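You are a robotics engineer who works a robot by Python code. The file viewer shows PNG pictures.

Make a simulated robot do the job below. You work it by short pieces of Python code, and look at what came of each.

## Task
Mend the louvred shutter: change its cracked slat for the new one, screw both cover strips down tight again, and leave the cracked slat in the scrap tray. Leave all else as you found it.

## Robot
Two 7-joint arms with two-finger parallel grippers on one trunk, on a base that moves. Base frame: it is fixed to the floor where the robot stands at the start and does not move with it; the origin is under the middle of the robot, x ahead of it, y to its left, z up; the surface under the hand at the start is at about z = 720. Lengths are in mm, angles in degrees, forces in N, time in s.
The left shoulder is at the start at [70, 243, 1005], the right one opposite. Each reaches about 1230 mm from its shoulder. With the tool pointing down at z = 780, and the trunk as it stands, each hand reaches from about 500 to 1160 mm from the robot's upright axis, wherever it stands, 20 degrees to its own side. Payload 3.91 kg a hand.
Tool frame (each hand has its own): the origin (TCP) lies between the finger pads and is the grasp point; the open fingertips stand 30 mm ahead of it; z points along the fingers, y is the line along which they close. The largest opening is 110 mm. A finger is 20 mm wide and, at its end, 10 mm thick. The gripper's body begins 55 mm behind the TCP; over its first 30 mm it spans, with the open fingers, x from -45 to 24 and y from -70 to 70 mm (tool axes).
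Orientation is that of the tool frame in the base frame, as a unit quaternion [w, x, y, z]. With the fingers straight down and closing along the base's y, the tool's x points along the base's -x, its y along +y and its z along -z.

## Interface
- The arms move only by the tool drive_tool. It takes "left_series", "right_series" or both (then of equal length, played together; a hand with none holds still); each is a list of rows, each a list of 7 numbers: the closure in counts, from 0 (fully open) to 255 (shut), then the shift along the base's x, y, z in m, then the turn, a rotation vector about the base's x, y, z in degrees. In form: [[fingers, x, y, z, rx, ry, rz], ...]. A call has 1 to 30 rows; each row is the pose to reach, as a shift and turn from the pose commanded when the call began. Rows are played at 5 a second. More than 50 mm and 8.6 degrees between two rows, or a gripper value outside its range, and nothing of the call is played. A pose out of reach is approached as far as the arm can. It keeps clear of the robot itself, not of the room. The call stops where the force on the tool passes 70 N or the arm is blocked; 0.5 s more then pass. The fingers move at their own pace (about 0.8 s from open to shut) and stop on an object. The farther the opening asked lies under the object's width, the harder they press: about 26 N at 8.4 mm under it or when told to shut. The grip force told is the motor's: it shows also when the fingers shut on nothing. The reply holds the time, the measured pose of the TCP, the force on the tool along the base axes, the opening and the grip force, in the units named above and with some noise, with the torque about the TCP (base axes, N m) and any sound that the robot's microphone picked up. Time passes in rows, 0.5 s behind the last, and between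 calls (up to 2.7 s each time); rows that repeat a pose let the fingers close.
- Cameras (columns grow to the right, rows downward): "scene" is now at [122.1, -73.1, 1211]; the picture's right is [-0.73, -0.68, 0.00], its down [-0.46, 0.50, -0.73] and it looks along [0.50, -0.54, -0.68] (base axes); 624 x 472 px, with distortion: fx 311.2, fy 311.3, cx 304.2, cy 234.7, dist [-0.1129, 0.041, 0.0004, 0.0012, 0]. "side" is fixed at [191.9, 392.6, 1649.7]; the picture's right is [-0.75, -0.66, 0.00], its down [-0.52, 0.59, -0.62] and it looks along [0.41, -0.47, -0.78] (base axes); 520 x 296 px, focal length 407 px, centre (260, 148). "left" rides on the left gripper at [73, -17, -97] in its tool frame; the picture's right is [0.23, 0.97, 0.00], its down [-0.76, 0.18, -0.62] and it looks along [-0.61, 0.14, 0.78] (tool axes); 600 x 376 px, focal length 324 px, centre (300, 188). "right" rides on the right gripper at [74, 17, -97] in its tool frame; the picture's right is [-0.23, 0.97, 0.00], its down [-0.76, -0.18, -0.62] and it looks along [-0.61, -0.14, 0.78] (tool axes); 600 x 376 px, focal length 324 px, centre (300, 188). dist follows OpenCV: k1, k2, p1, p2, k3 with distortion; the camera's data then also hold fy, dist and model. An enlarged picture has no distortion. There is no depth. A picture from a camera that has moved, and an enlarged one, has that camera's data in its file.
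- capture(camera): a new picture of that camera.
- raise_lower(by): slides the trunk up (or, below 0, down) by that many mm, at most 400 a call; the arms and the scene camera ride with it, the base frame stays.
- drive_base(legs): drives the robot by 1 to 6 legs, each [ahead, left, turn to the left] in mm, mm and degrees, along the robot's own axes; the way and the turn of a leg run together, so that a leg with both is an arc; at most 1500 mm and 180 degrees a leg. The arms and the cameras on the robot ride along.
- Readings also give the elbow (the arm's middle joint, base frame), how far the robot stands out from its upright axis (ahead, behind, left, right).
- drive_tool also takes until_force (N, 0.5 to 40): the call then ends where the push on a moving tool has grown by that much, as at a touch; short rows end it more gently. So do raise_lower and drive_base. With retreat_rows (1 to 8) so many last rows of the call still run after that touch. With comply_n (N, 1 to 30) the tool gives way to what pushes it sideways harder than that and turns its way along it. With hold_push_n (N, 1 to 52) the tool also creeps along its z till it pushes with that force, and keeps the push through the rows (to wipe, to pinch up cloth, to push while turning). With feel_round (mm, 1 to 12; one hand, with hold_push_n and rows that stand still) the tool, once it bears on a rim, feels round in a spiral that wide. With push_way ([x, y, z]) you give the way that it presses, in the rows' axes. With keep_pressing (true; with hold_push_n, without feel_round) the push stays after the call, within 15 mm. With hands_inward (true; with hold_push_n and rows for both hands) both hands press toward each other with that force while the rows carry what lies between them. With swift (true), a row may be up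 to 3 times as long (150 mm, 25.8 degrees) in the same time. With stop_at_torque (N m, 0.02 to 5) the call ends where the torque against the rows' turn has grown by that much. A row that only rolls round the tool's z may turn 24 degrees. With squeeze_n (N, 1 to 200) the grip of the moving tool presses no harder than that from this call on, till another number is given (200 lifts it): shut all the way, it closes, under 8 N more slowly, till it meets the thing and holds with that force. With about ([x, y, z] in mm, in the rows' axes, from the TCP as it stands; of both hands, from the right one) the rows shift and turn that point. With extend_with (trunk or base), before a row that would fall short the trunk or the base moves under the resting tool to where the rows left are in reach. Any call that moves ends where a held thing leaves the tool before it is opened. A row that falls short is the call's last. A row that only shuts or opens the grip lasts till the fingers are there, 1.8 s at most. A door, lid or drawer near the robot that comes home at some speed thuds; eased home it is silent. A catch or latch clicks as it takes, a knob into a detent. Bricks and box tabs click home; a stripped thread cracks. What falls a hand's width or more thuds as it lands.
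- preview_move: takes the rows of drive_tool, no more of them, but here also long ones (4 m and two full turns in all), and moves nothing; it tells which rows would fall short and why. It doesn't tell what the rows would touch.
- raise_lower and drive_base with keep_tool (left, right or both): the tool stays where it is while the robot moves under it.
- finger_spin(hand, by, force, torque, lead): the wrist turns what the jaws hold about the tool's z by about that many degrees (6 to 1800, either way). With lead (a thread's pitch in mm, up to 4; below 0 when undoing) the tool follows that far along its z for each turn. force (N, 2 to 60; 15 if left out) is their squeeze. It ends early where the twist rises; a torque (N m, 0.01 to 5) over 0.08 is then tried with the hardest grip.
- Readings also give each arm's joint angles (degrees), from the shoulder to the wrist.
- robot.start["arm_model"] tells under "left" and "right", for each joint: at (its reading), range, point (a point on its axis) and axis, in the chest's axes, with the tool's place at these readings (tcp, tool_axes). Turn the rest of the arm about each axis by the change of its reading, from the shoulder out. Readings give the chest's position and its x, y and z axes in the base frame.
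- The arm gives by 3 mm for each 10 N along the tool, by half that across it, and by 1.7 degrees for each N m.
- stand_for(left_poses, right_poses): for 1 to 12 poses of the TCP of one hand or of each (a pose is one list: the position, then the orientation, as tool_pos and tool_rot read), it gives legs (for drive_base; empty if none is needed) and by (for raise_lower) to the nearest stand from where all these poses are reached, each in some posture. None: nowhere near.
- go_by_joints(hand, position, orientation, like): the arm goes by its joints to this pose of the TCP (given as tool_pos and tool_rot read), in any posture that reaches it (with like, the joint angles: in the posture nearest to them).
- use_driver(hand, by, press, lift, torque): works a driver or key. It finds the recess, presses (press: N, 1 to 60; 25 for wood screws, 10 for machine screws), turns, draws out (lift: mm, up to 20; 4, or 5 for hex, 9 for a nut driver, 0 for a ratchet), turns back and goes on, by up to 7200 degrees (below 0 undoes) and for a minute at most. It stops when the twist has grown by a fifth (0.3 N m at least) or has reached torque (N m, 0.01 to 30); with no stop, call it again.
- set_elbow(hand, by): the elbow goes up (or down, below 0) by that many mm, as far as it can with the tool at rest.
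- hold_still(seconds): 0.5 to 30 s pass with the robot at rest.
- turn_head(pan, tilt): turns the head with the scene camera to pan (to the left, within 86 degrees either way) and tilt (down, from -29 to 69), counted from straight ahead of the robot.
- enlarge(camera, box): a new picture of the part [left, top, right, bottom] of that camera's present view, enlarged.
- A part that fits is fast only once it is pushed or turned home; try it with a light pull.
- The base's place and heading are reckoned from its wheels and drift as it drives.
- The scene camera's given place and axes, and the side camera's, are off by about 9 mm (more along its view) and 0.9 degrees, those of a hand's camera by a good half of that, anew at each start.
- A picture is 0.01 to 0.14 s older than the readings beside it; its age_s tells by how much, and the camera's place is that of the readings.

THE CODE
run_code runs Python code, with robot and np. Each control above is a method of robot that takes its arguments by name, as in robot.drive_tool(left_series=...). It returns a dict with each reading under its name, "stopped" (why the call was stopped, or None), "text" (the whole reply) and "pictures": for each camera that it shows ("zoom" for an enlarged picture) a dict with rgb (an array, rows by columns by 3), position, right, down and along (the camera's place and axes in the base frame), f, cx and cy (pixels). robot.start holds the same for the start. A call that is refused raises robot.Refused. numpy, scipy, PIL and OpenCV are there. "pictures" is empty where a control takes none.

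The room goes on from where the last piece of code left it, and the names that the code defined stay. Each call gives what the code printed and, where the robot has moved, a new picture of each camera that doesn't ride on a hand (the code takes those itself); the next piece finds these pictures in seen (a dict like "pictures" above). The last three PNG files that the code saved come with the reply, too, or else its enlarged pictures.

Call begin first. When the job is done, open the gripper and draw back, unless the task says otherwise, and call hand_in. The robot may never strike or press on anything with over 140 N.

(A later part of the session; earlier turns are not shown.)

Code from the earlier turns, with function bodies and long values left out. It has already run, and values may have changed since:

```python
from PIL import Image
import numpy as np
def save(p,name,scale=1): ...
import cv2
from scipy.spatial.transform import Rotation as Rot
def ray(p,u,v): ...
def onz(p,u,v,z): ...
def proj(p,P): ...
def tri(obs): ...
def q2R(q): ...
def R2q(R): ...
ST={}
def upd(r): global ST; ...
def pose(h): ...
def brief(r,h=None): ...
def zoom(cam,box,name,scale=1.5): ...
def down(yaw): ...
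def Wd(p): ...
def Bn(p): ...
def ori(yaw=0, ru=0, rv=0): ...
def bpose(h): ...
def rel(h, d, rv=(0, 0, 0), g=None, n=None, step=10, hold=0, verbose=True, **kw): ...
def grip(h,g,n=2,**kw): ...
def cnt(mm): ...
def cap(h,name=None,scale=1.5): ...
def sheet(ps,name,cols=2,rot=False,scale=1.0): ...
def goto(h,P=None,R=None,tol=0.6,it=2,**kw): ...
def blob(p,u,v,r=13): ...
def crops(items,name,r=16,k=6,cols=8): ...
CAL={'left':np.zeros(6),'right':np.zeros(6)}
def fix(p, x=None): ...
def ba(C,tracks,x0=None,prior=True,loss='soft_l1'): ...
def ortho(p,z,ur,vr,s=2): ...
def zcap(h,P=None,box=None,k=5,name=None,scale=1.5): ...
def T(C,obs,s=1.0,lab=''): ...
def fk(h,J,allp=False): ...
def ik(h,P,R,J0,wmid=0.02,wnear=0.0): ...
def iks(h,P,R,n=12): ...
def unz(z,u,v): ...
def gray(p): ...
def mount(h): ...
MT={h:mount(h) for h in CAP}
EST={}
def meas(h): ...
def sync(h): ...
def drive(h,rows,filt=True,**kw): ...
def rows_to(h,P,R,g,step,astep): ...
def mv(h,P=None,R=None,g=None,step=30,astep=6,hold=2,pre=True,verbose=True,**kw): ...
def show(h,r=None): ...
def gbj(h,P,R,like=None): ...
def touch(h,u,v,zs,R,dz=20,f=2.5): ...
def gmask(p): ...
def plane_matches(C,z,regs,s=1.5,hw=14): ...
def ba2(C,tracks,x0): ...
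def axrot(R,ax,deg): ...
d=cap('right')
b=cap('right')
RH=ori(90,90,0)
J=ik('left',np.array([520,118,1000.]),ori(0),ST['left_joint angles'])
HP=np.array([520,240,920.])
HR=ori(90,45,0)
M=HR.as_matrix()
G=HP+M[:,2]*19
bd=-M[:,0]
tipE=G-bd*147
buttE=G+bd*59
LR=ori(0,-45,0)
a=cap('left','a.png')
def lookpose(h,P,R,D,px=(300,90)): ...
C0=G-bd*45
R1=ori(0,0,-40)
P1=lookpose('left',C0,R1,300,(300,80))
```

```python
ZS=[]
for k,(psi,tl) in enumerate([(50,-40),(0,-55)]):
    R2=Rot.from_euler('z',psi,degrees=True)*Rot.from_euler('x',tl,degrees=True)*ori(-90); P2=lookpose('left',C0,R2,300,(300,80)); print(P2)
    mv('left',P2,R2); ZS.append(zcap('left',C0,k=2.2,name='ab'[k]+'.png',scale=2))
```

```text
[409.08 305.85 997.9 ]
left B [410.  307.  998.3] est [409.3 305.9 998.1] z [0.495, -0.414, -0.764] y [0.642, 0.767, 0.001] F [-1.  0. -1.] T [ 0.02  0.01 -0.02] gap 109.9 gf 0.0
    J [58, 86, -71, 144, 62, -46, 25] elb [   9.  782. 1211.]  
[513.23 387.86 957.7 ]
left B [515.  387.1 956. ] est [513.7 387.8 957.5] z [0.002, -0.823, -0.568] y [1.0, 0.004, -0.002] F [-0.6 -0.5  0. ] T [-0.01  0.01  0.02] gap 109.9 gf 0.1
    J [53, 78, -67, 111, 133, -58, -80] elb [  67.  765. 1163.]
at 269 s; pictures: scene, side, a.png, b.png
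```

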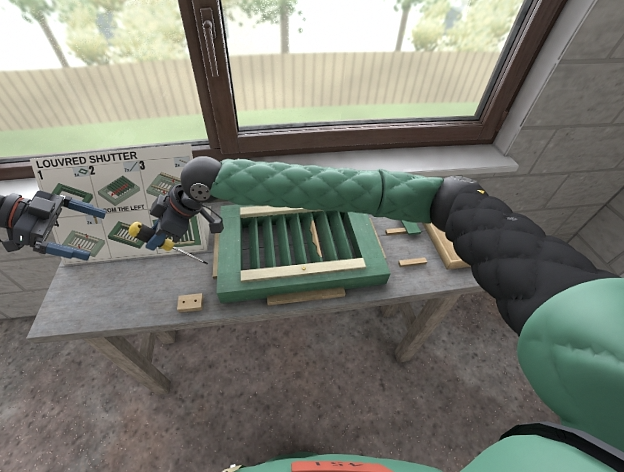

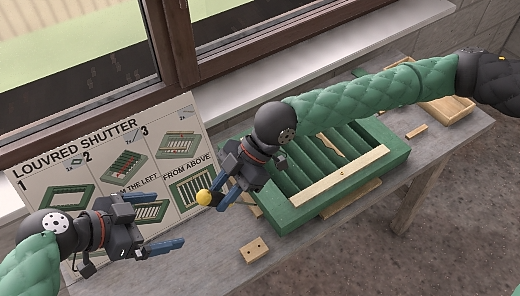

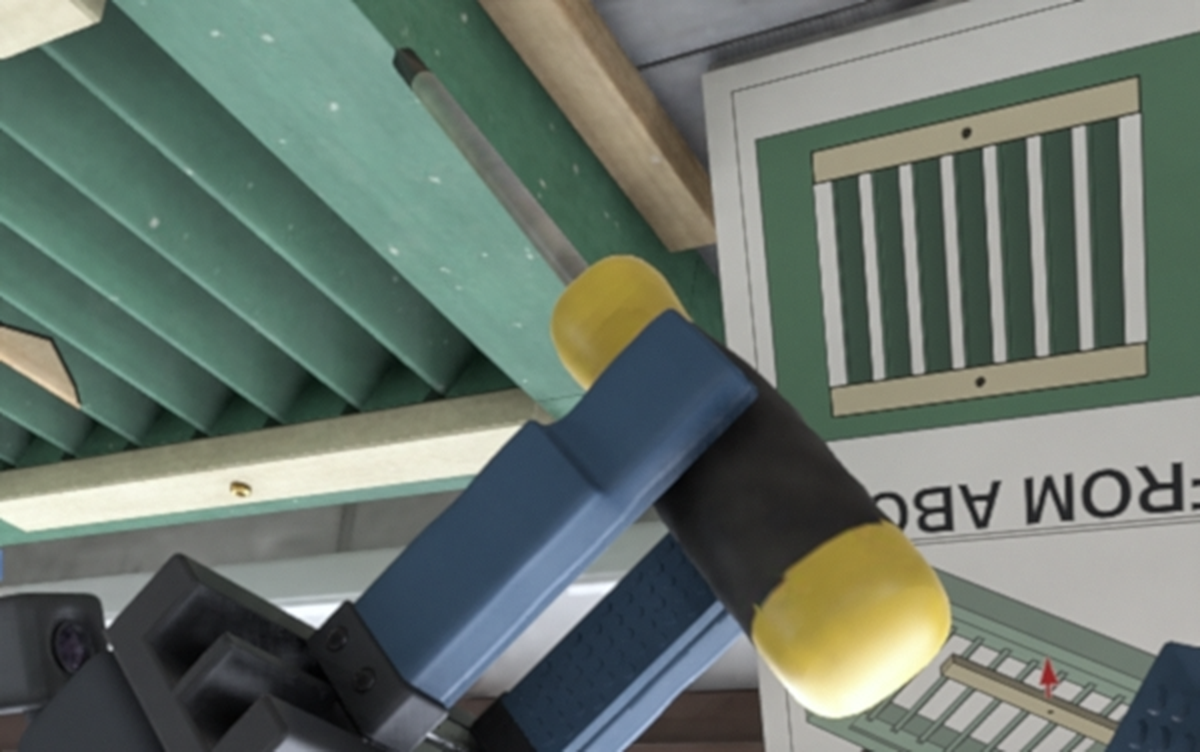

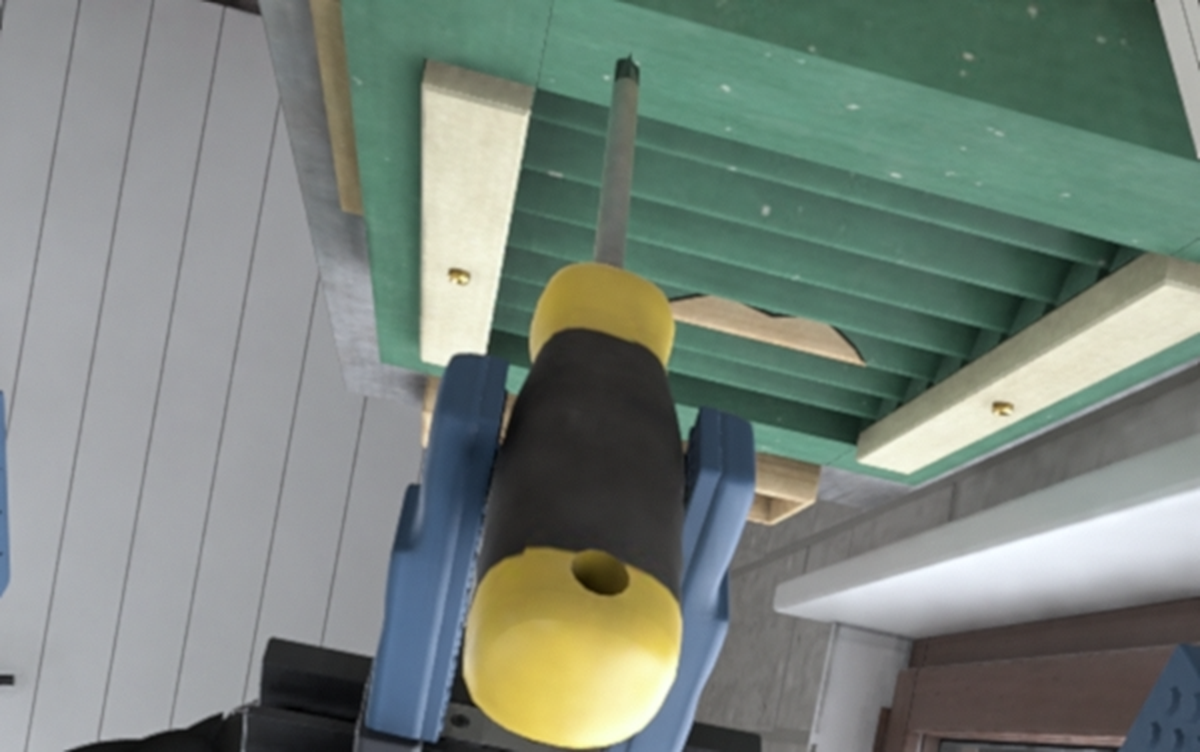

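```python
def plane_of(z,a,b,s=2):
    q=fix(z); o,d1=ray(q,a[0]/s,a[1]/s); _,d2=ray(q,b[0]/s,b[1]/s); n=np.cross(d1,d2); return o,n/np.linalg.norm(n)
o1,n1=plane_of(ZS[0],(399,52),(852,618)); o2,n2=plane_of(ZS[1],(629,56),(571,640))
ax=np.cross(n1,n2); ax/=np.linalg.norm(ax); ax*=np.sign(ax@bd)
tipM,e=tri([(fix(ZS[0]),399/2,52/2),(fix(ZS[1]),629/2,56/2)]); print(ax,bd,tipM,tipE,e)
X=np.linalg.lstsq(np.array([n1,n2,ax]),np.array([n1@o1,n2@o2,ax@tipM]),rcond=None)[0]; print(X)
print('grip point in right tool',HR.inv().apply(X+ax*147-EST['right'][0]),'axis in right tool',HR.inv().apply(ax))
def frame(z,y):
    z=np.array(z,float); z/=np.linalg.norm(z); y=np.array(y,float); y=y-z*(y@z); y/=np.linalg.norm(y)
    return Rot.from_matrix(np.c_[np.cross(y,z),y,z])
LR=frame(-ax,np.cross([-1,0,0],ax)*1); print(LR.as_matrix())
```

```text
[0.   0.66 0.75] [0.   0.71 0.71] [519.38 153.82 792.87] [520.   149.49 802.62] [0.44, 0.44]
[519.23 153.58 793.08]
grip point in right tool [ 3.98  0.1  17.9 ] axis in right tool [-1.   -0.   -0.07]
[[-1.    0.   -0.  ]
 [ 0.    0.75 -0.66]
 [ 0.   -0.66 -0.75]]
at 269 s; pictures: none, as the robot has not moved
```

```python
SDL=164.0
LP=X+ax*SDL
mv('left',LP+ax*130,LR,g=cnt(50))
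mv('left',LP+ax*85,LR,step=15); a=cap('left')
mv('left',LP+ax*40,LR,step=8,until_force=3); b=cap('left')
sheet([a,b],'a.png',1,scale=1.5); zoom('scene',[70,160,230,281],'b.png')
```

```text
left B [ 519.4  345.8 1014. ] est [ 520.4  346.2 1014.8] z [-0.004, -0.658, -0.753] y [-0.002, 0.753, -0.658] F [-0.1 -0.9  0. ] T [-0.02 -0.03 -0.01] gap 50.1 gf 0.1
    J [70, 76, -75, 117, 117, -63, 31] elb [ 107.  758. 1190.]  
left B [517.7 315.3 979.8] est [520.  316.6 980.8] z [-0.003, -0.658, -0.753] y [0.001, 0.753, -0.658] F [-0.  -0.2  0. ] T [-0.    0.01  0.  ] gap 50.1 gf 0.1
    J [67, 73, -76, 117, 114, -60, 32] elb [ 122.  752. 1173.]  
left B [522.1 286.4 947.1] est [520.5 287.1 947.3] z [-0.004, -0.654, -0.756] y [0.002, 0.756, -0.654] F [-0.3  0.4 -0.3] T [0.03 0.03 0.02] gap 50.1 gf 0.0
    J [68, 70, -80, 118, 111, -56, 35] elb [ 142.  741. 1162.]
at 277 s; pictures: scene, side, a.png, b.png
```

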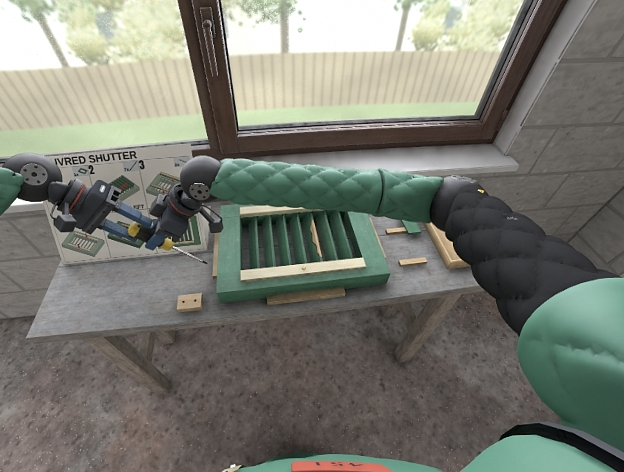

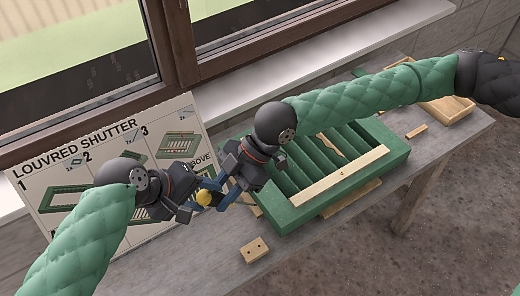

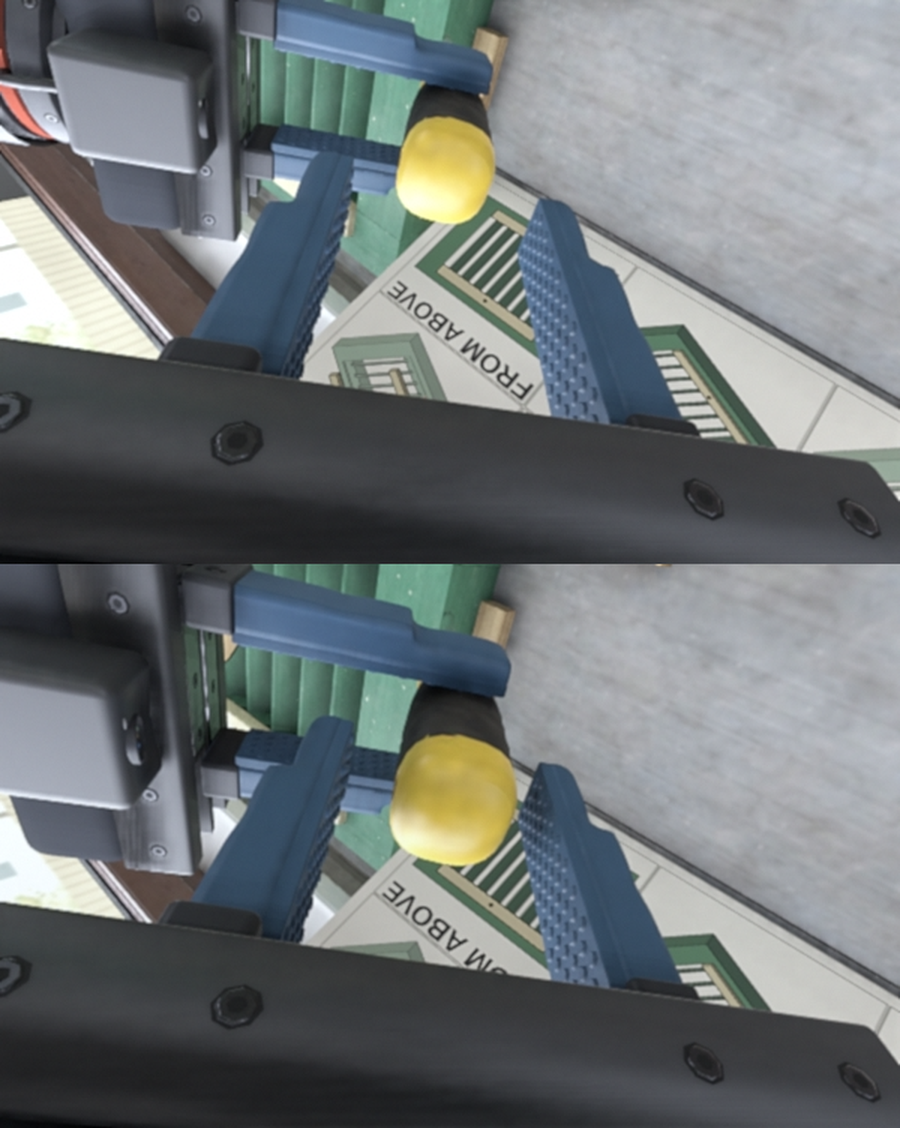

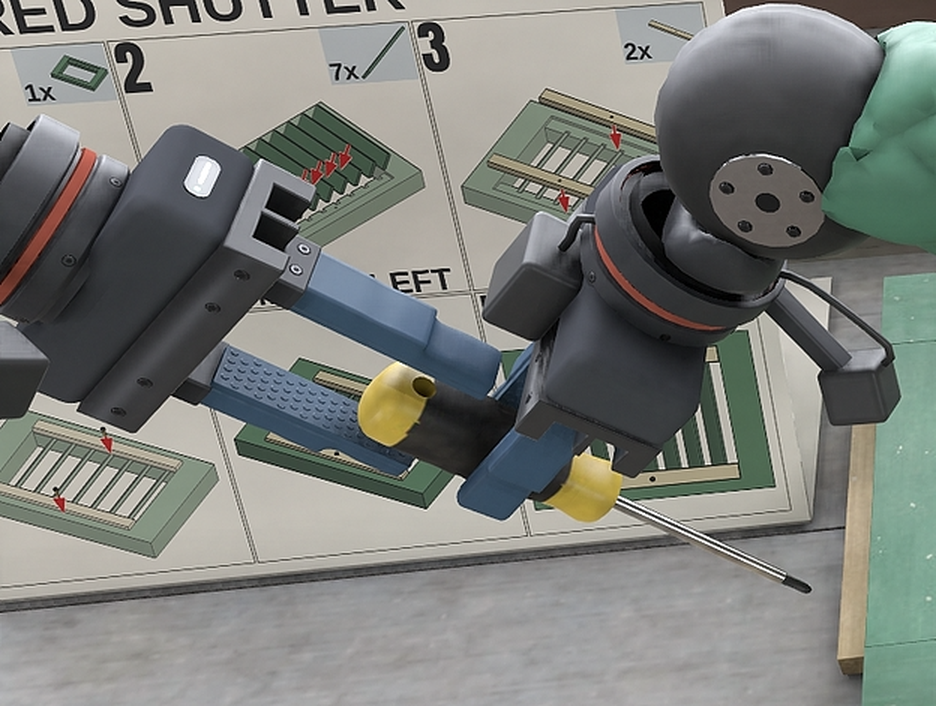

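```python
def toolcam(p):
    # corrected camera of picture p expressed in its own tool frame
    h=p['hand']; q=dict(p); M=MT[h][1].as_matrix(); x=CAL[h]
    pos=MT[h][0]+M@x[:3]; M=M@Rot.from_rotvec(x[3:6],degrees=True).as_matrix()
    q.update(position=pos,right=M[:,0],down=M[:,1],along=M[:,2]); return q
def draw(p,q,pts,name,scale=2,lines=()):
    im=cv2.resize(p['rgb'],None,fx=scale,fy=scale,interpolation=cv2.INTER_CUBIC).copy()
    for P in pts:
        u,v=proj(q,P)*scale; cv2.drawMarker(im,(int(round(u-.5)),int(round(v-.5))),(255,0,0),cv2.MARKER_CROSS,12,1)
    for A,B in lines:
        a=proj(q,A)*scale; b=proj(q,B)*scale; cv2.line(im,tuple(np.round(a).astype(int).tolist()),tuple(np.round(b).astype(int).tolist()),(255,0,255),1,cv2.LINE_AA)
    Image.fromarray(im).save(name)
mv('left',LP,LR,g=cnt(44),step=5,until_force=3)
a=cap('left'); draw(a,toolcam(a),[[0,0,z] for z in(-42,0,30,64,164)]+[[x,y,30] for x in(-10,10) for y in(-22,22)],'a.png')
zoom('scene',[70,160,230,281],'b.png'); show('right')
```

```text
left B [518.4 262.3 916.8] est [519.9 261.2 916.9] z [-0.004, -0.654, -0.756] y [0.002, 0.756, -0.654] F [-0.4 -0.1 -0.2] T [0.02 0.01 0.  ] gap 44.3 gf 0.0
    J [66, 68, -81, 118, 108, -54, 36] elb [ 159.  731. 1146.]  
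right B [519.  240.3 918.9] est [519.9 240.1 919.5] z [0.002, 0.705, -0.709] y [-1.0, 0.0, -0.003] F [ 0.3 -0.7 -1.1] T [ 0.01 -0.02  0.  ] gap 31.6 gf 26.8
    J [64, 20, -80, 107, 71, -52, -8] elb [ 423. -387. 1012.]
at 279 s; pictures: scene, side, a.png, b.png
```

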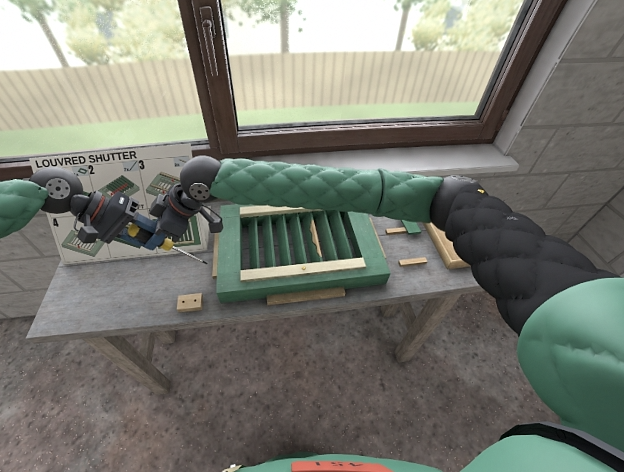

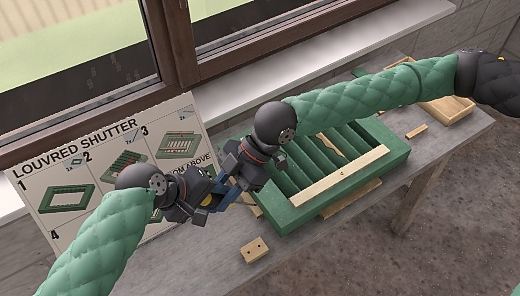

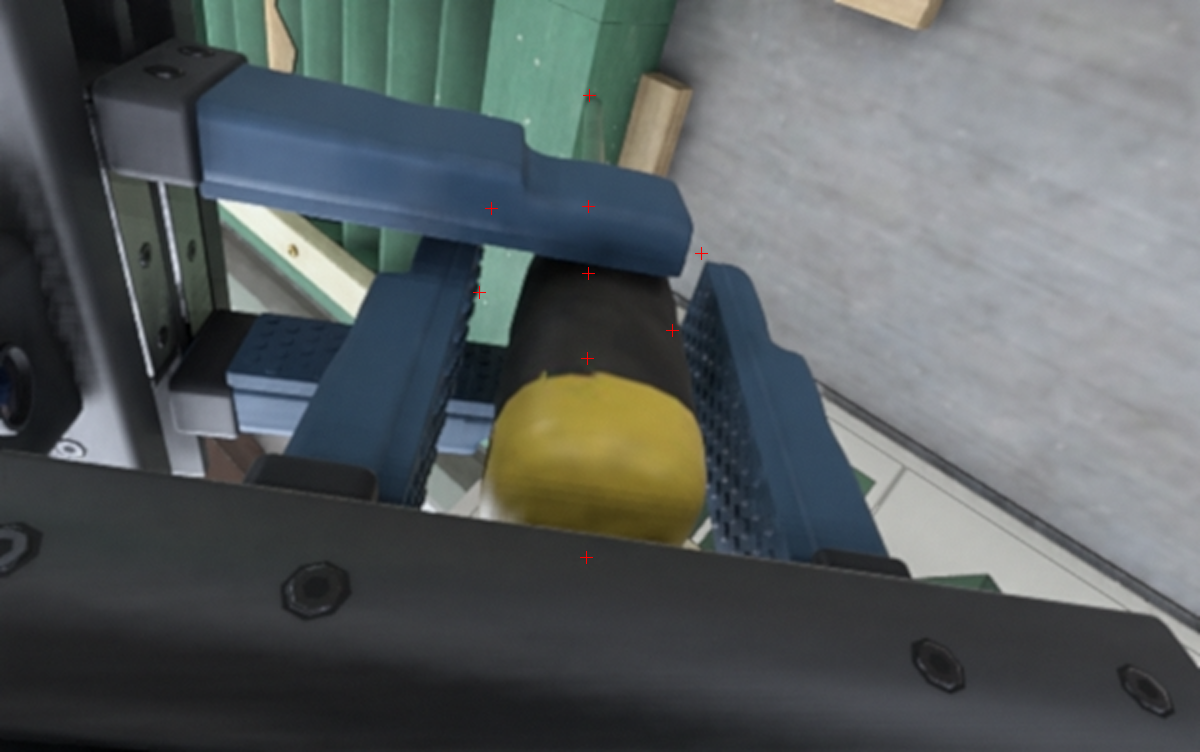

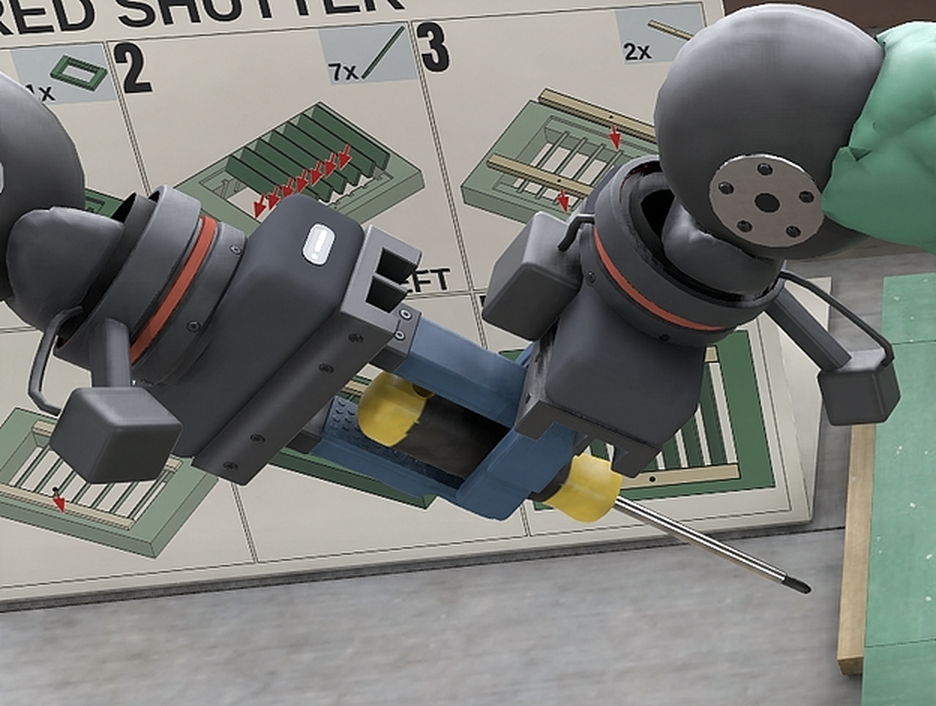

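```python
LP2=LP+LR.as_matrix()[:,1]*1.3
mv('left',LP2,LR,pre=False)
grip('left',cnt(35),n=2); grip('left',255,n=4); show('right')
a=cap('left')
HO=dict(L=EST['left'],R=EST['right'])
```

```text
left B [520.  263.7 917.5] est [519.8 262.3 916.6] z [-0.004, -0.654, -0.756] y [0.002, 0.756, -0.654] F [0.4 0.5 0.1] T [-0.01 -0.02 -0.02] gap 44.3 gf 0.2
    J [66, 68, -81, 117, 108, -54, 36] elb [ 161.  731. 1145.]  
left B [519.7 263.1 916.9] est [519.8 262.3 916.6] z [-0.005, -0.655, -0.756] y [-0.0, 0.756, -0.655] F [-0.   0.9 -0.1] T [0.04 0.03 0.01] gap 35.2 gf 0.1
    J [66, 68, -81, 117, 108, -54, 36] elb [ 161.  731. 1145.]  
left B [519.7 263.2 917.3] est [519.8 262.3 916.6] z [-0.005, -0.655, -0.756] y [-0.0, 0.756, -0.655] F [ 0.2 -0.  -0.2] T [0.06 0.01 0.04] gap 29.4 gf 25.8
    J [66, 68, -81, 117, 108, -54, 36] elb [ 161.  731. 1145.]  
right B [518.9 240.6 918.7] est [519.9 240.1 919.5] z [0.002, 0.705, -0.709] y [-1.0, 0.0, -0.003] F [-0.   0.8 -2.2] T [-0.01  0.02 -0.02] gap 31.6 gf 26.0
    J [64, 20, -80, 107, 71, -52, -8] elb [ 423. -387. 1012.]
at 282 s; pictures: scene, side
```

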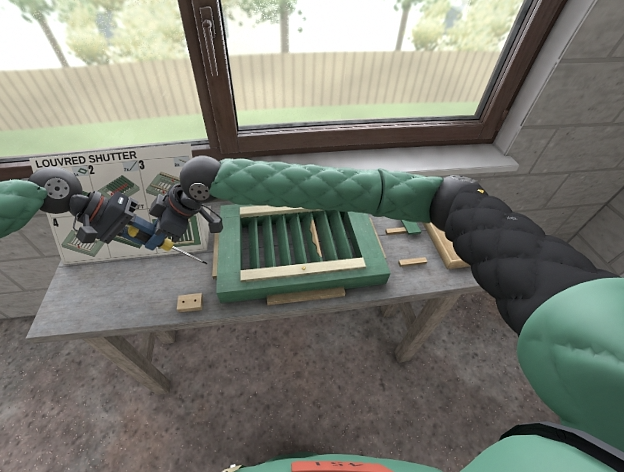

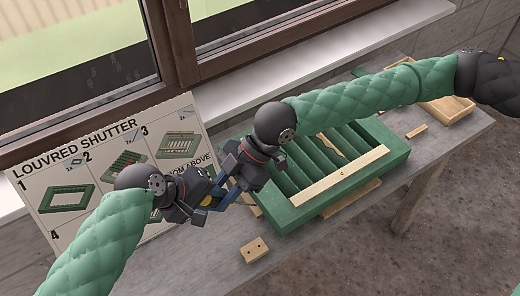

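```python
grip('right',cnt(56),n=3)
zr=HR.as_matrix()[:,2]
mv('right',EST['right'][0]-zr*40-ax*15,HR,step=8,until_force=4)
mv('right',EST['right'][0]-zr*60-ax*30,HR,step=15)
b=cap('left'); draw(b,toolcam(b),[[0,0,z] for z in(-42,0,30,64,164)],'a.png')
z=zcap('left',box=[250,20,350,83]); draw(z,toolcam(z),[[0,0,z_] for z_ in(144,154,164)],'b.png',1.5)
show('left')
```

```text
right B [519.  240.6 919.1] est [519.9 240.1 919.5] z [0.001, 0.703, -0.711] y [-1.0, 0.001, -0.001] F [-1.4 -0.6  0.6] T [0. 0. 0.] gap 55.8 gf 0.1
    J [64, 20, -80, 107, 72, -52, -8] elb [ 425. -388. 1015.]  
right B [518.2 203.1 937.4] est [519.9 202.4 936.6] z [0.001, 0.703, -0.711] y [-1.0, 0.001, -0.001] F [-0.3  1.2  0.2] T [ 0.02 -0.04  0.01] gap 55.8 gf 0.0
    J [65, 24, -79, 110, 74, -53, -9] elb [ 418. -424. 1026.]  
right B [519.1 140.7 958.3] est [519.7 140.6 956.6] z [0.001, 0.709, -0.705] y [-1.0, 0.0, -0.002] F [-0.2  0.   0.9] T [ 0.    0.02 -0.01] gap 55.8 gf 0.1
    J [65, 30, -77, 115, 77, -54, -11] elb [ 399. -479. 1040.]  
left B [519.7 263.1 916.7] est [519.8 262.3 916.6] z [-0.005, -0.655, -0.756] y [-0.0, 0.756, -0.655] F [-0.   0.5  0. ] T [0.01 0.01 0.01] gap 29.4 gf 25.8
    J [65, 68, -81, 117, 108, -54, 36] elb [ 159.  732. 1146.]
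at 287 s; pictures: scene, side, a.png, b.png
```

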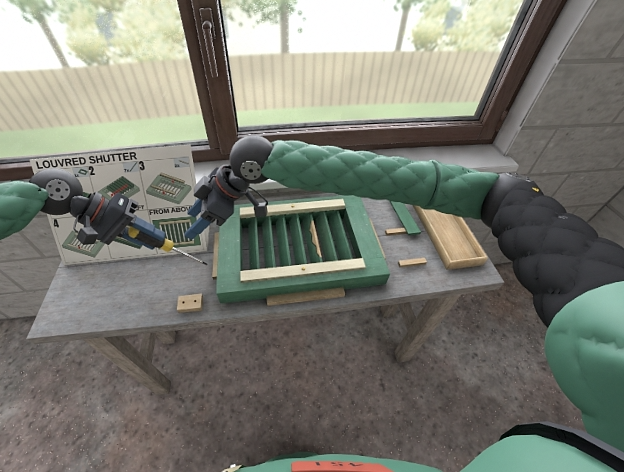

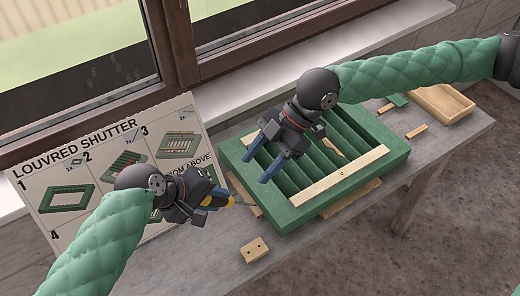

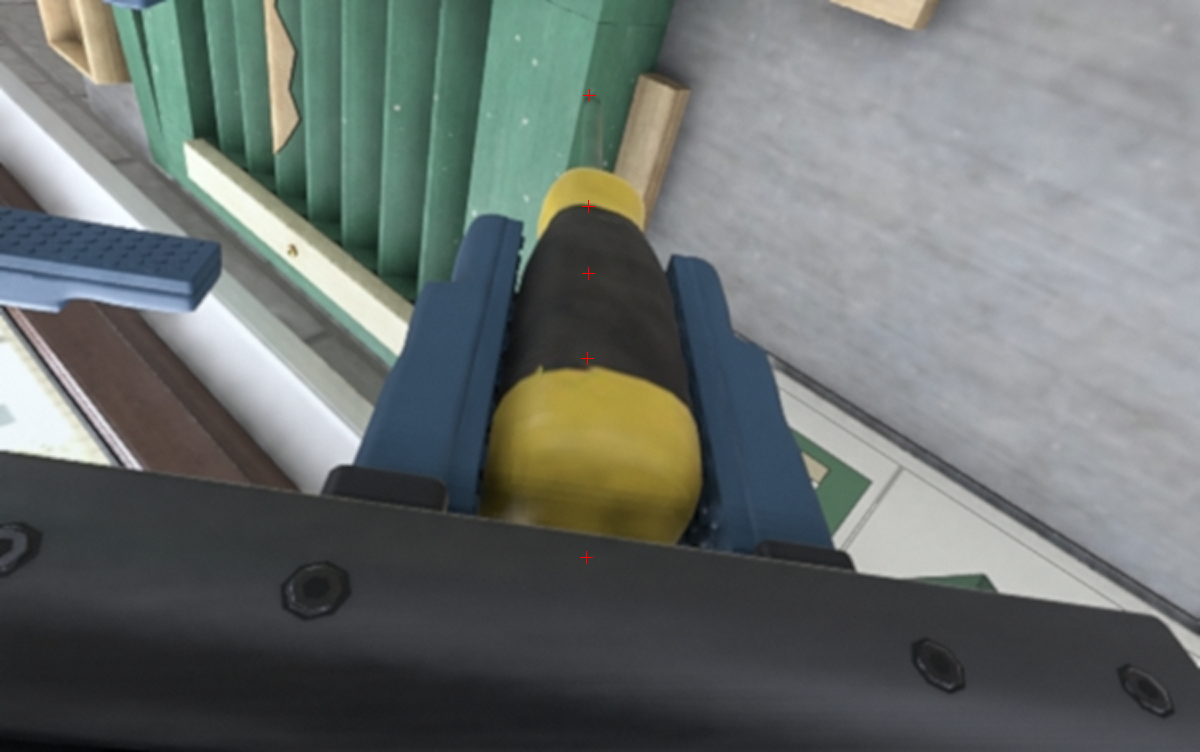

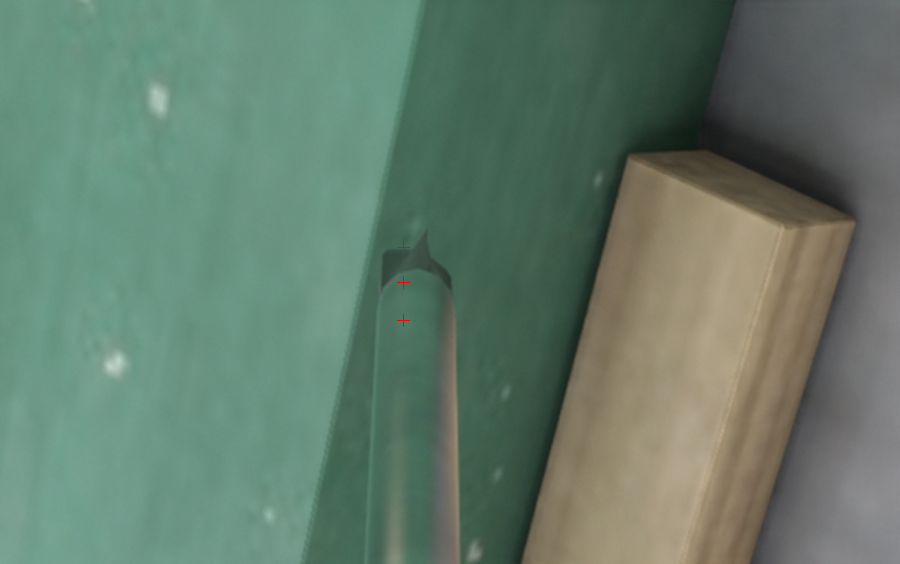

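```python
SN=np.array([482.3,-85.3,782.]); SF=np.array([714.1,-86.0,782.])
RV=ori(90,40,0); PV=lookpose('right',SN+[0,0,10],RV,260,(300,70)); print(PV)
mv('right',[500,-100,980],RV,g=0,verbose=False)
mv('right',PV+[0,-20,0],RV)
mv('left',[490,200,1000],ori(0),step=20,astep=4,verbose=False)
mv('left',SN+[0,0,164+40],ori(0),step=25,verbose=False)
mv('left',SN+[0,0,164+10],ori(0),step=8)
zr_=zcap('right',SN+[0,0,8],k=6,name='a.png'); zl=zcap('left',SN+[0,0,5],k=6,name='b.png')
```

```text
[ 480.89 -186.73  900.75]
right B [ 479.8 -208.7  900.1] est [ 480.9 -207.1  900.6] z [0.001, 0.644, -0.765] y [-1.0, -0.0, -0.001] F [0.2 0.4 0.3] T [ 0.02 -0.   -0.05] gap 110.2 gf 0.1
    J [56, 67, -74, 124, 98, -53, -44] elb [ 167. -724. 1109.]  
left B [480.1 -84.9 954.6] est [482.1 -85.2 955.8] z [-0.0, 0.002, -1.0] y [-0.003, 1.0, 0.002] F [-0.1  0.6 -0.3] T [ 0.01 -0.01  0.02] gap 29.4 gf 25.4
    J [80, 22, -90, 115, 80, -90, 92] elb [ 453.  416. 1156.]
at 298 s; pictures: scene, side, a.png, b.png
```

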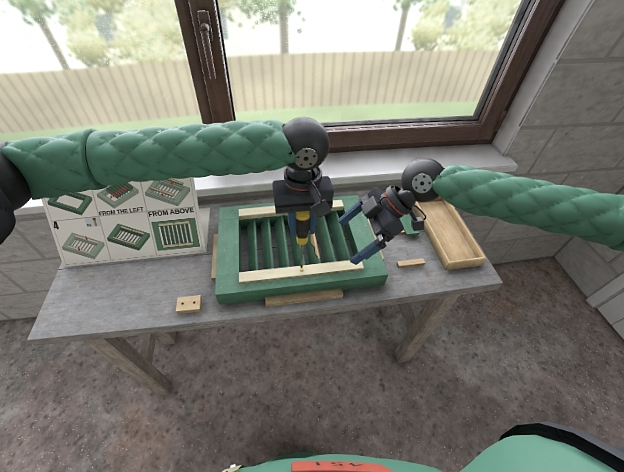

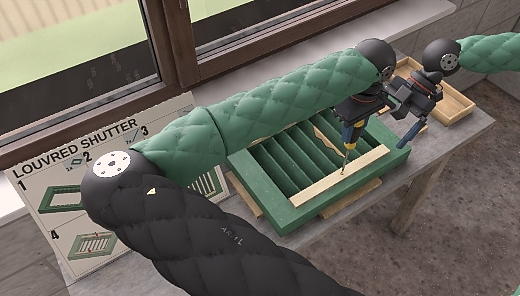

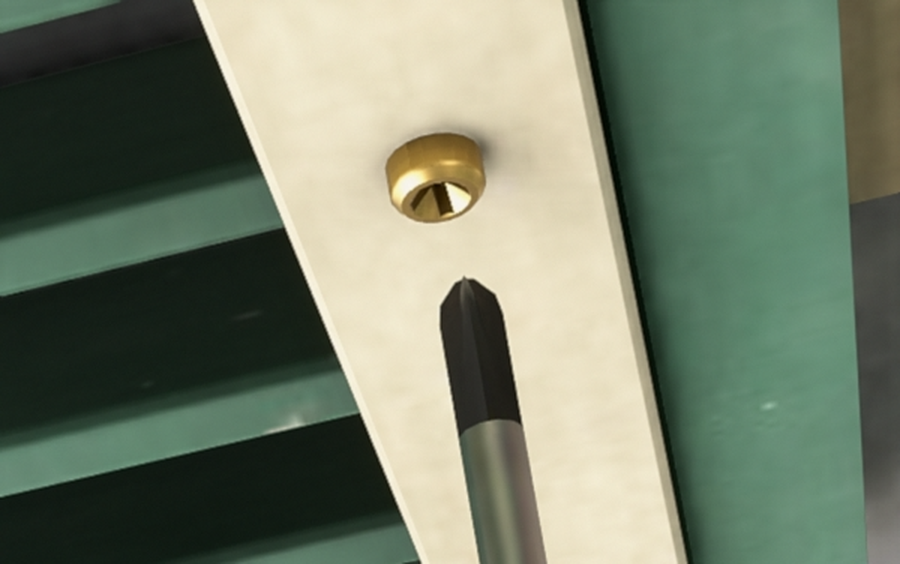

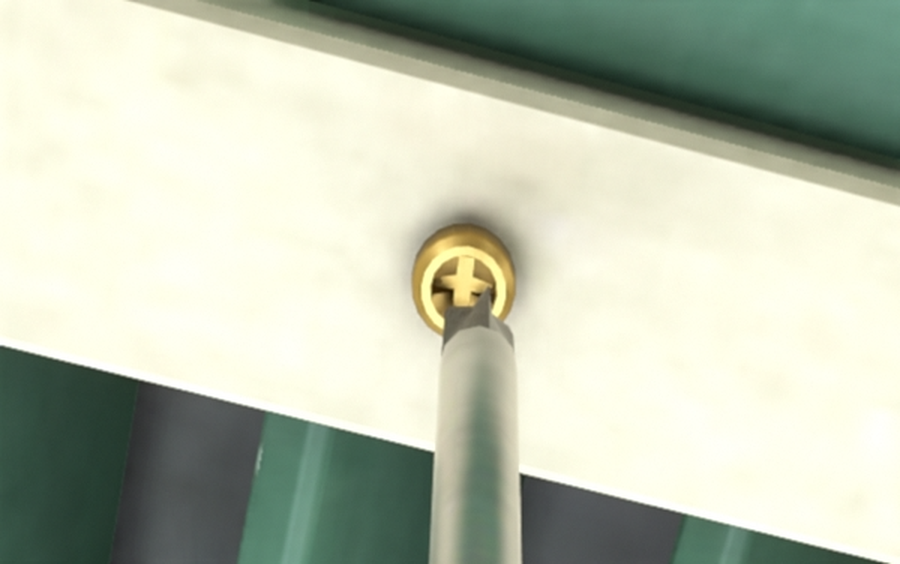

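```python
def anchored(z,S,uv,s=1.5):
    q=fix(z); o,d=ray(q,uv[0]/s,uv[1]/s); e=(S-o)-d*((S-o)@d); q['position']=q['position']+e; return q,e
def reltip(S,A,s=1.5):
    obs=[]
    for z,us,ut in A:
        q,e=anchored(z,S,us,s); print('anchor shift',e); obs.append((q,ut[0]/s,ut[1]/s))
    P,e=tri(obs); print('tip - target',P-S,e); return P-S
d=reltip(SN,[(zr_,(438,199),(464,278)),(zl,(464,290),(478,305))])
q=toolcam(zl); o,dd=ray(q,478/1.5,305/1.5); print('tip in tool if len 164',o+dd*(164-o[2])/dd[2])
print('tip in tool by est',EST['left'][1].inv().apply(SN+d-EST['left'][0]))
```

```text
anchor shift [-0.03  0.47  0.75]
anchor shift [-1.41 -0.85 -0.42]
tip - target [-1.1   0.94  7.82] [0.05, 0.05]
tip in tool if len 164 [  0.32   0.92 164.  ]
tip in tool by est [  0.9    0.76 165.99]
at 298 s; pictures: none, as the robot has not moved
```

```python
TIP=np.array([0.6,0.85,166.])
def tip_to(P,R,**kw): return mv('left',np.array(P)-R.apply(TIP),R,**kw)
rel('right',[0,-25,0],hold=2,verbose=False)
tip_to(SN+[0,0,10],ori(-90),astep=8)
tip_to(SN+[0,0,5],ori(-90))
zr_=zcap('right',SN+[0,0,8],k=6,name='a.png'); zl=zcap('left',SN+[0,0,5],k=6,name='b.png')
```

```text
left B [481.6 -86.8 957.6] est [481.4 -86.1 958. ] z [-0.006, 0.002, -1.0] y [1.0, 0.011, -0.006] F [ 0.5  0.4 -1. ] T [0.   0.03 0.01] gap 29.4 gf 26.7
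    J [84, 22, -95, 115, 82, -86, 3] elb [ 460.  418. 1190.]  
left B [481.  -87.7 951.4] est [481.4 -86.3 952.6] z [0.004, 0.005, -1.0] y [1.0, -0.002, 0.004] F [-0.1 -0.1 -0.1] T [-0.01  0.02  0.02] gap 29.4 gf 26.0
    J [84, 22, -95, 115, 81, -86, 3] elb [ 456.  417. 1187.]
at 304 s; pictures: scene, side, a.png, b.png
```

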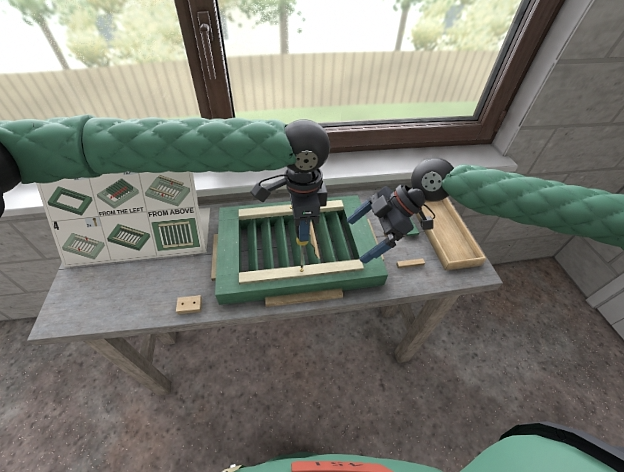

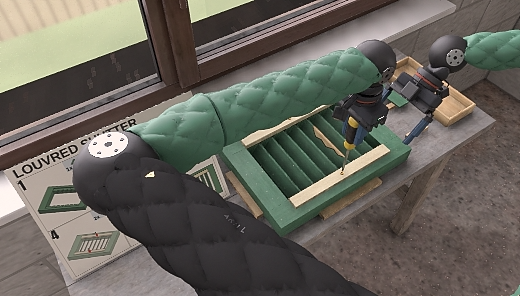

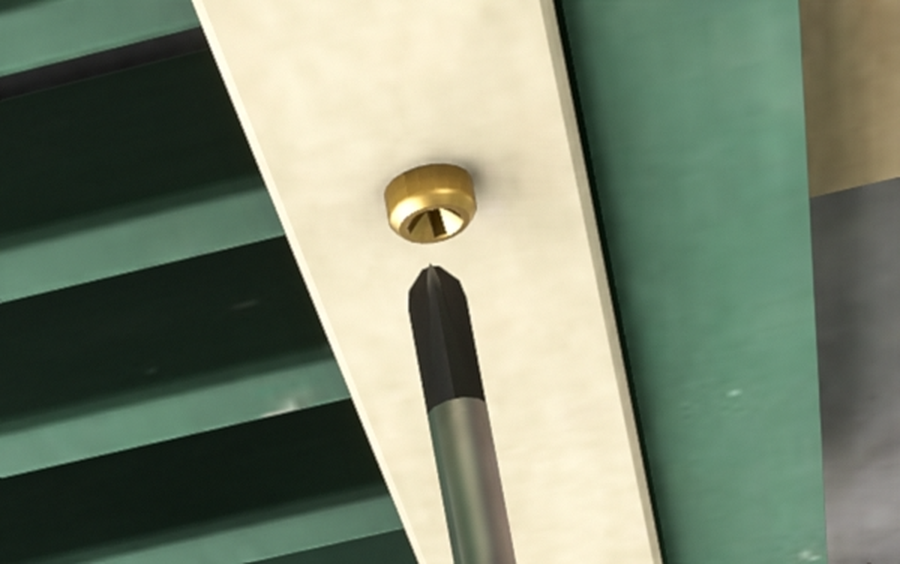

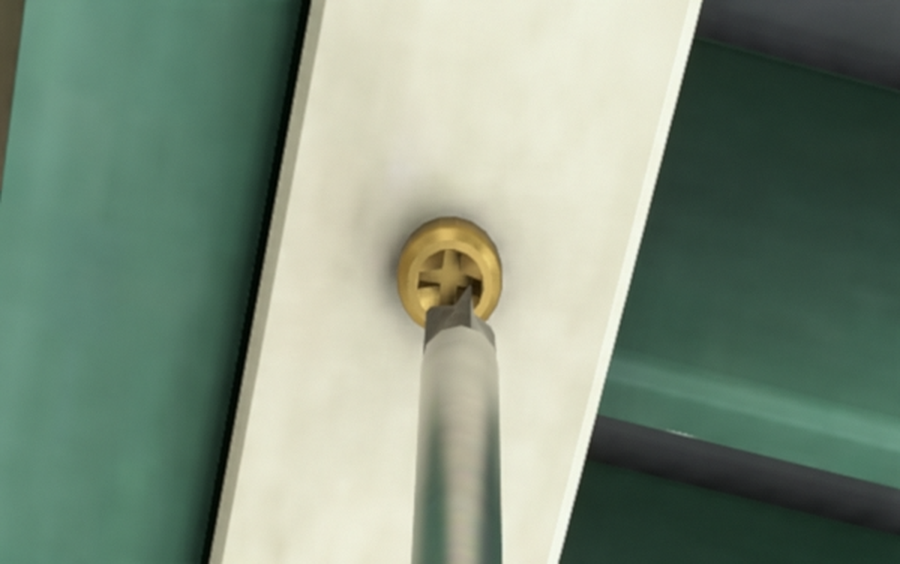

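```python
d=reltip(SN,[(zr_,(433,224),(431,265)),(zl,(449,283),(460,304))])
def drv(by,**kw):
    r=upd(robot.use_driver(hand='left',by=by,**kw)); sync('left'); show('left'); return r
r=drv(-720,press=15,lift=4); print(r['t'])
zr_=zcap('right',SN+[0,0,8],k=6,name='a.png'); zl=zcap('left',SN+[0,0,5],k=6,name='b.png')
```

```text
anchor shift [-1.01 -0.25 -0.55]
anchor shift [ 0.39  1.09 -0.25]
tip - target [ 0.93 -0.27  4.48] [0.06, 0.06]
left B [481.2 -84.5 951.9] est [480.7 -84.8 950.9] z [-0.001, -0.004, -1.0] y [-0.261, 0.965, -0.004] F [-0.6  0.2 -0.5] T [ 0.   -0.01 -0.01] gap 29.4 gf 25.3
    J [62, 20, -72, 115, 68, -106, 102] elb [ 413.  400. 1014.]  ['turned: -718.0']
367.4
at 367 s; pictures: scene, side, a.png, b.png
```

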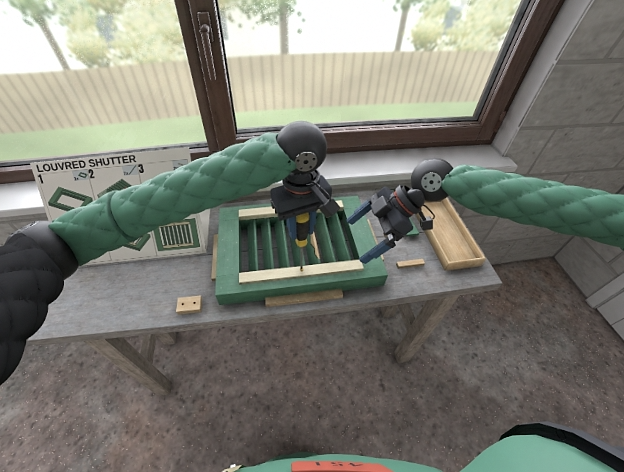

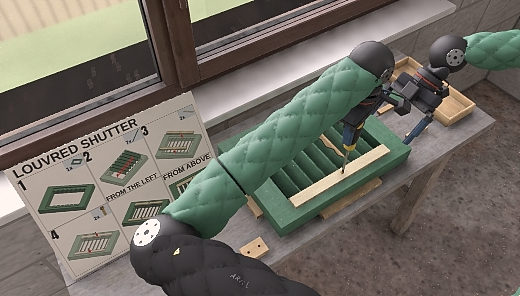

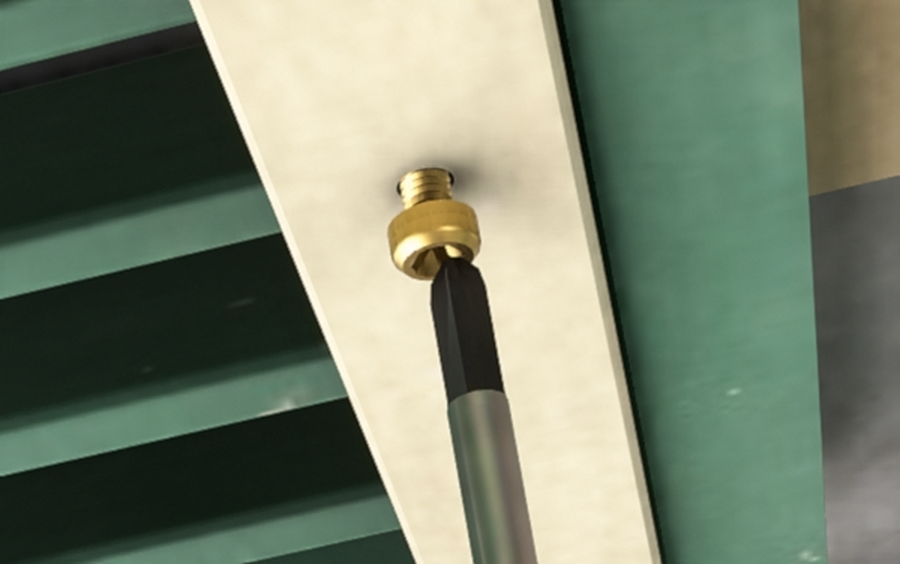

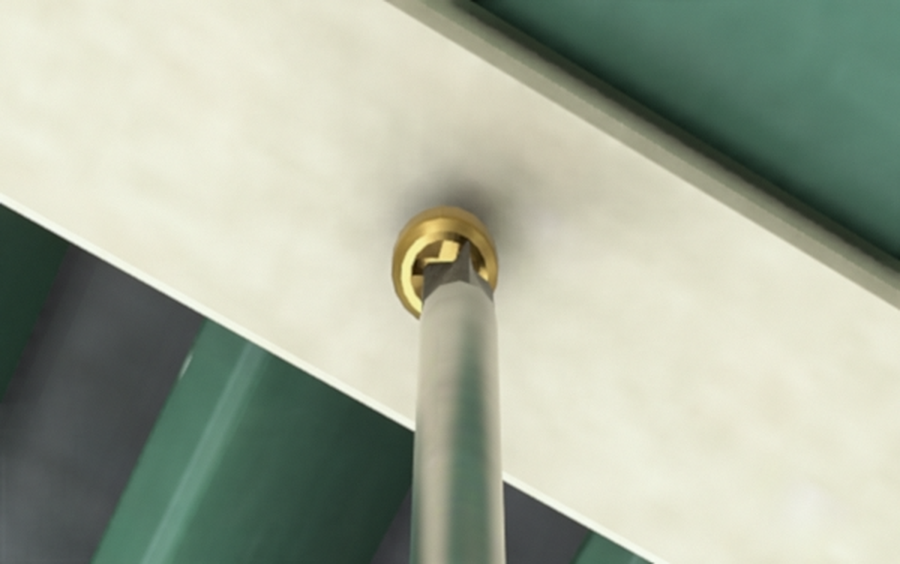

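```python
def height(z,uv,S,s=1.5):
    o,d=ray(fix(z),uv[0]/s,uv[1]/s); t=((S-o)[:2]@d[:2])/(d[:2]@d[:2]); return (o+t*d)[2]
print(height(zr_,(437,262),SN)-height(zr_,(433,224),SN))
rel('left',[0,0,30],step=6,hold=2,verbose=False)
PVF=lookpose('right',SF+[0,0,10],RV,260,(300,70))+[0,-45,0]
mv('right',PVF+[-10,0,0],RV)
tip_to(SF+[0,0,35],ori(-90),astep=8)
tip_to(SF+[0,0,5],ori(-90),step=8)
zr_=zcap('right',SF+[0,0,8],k=6,name='a.png'); zl=zcap('left',SF+[0,0,5],k=6,name='b.png')
```

```text
4.134767360538262
right B [ 701.5 -231.4  900.7] est [ 702.4 -232.1  900.7] z [0.001, 0.641, -0.768] y [-1.0, 0.005, 0.003] F [-0.6  0.   0.2] T [0.01 0.   0.03] gap 110.2 gf 0.0
    J [62, 51, -70, 93, 106, -64, -59] elb [ 280. -639. 1082.]  
left B [715.9 -86.3 982.7] est [714.1 -86.3 982.9] z [-0.003, -0.0, -1.0] y [1.0, 0.001, -0.003] F [-0.2  1.6 -0.6] T [-0.03 -0.01  0.  ] gap 29.5 gf 26.3
    J [81, 16, -84, 84, 81, -92, -23] elb [ 472.  360. 1166.]  
left B [712.5 -87.8 954.3] est [713.2 -86.8 953.2] z [-0.003, -0.0, -1.0] y [1.0, 0.001, -0.003] F [ 1.2  0.2 -0.2] T [-0.01  0.01  0.  ] gap 29.5 gf 26.2
    J [79, 16, -85, 84, 79, -91, -23] elb [ 467.  360. 1151.]
at 376 s; pictures: scene, side, a.png, b.png
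```

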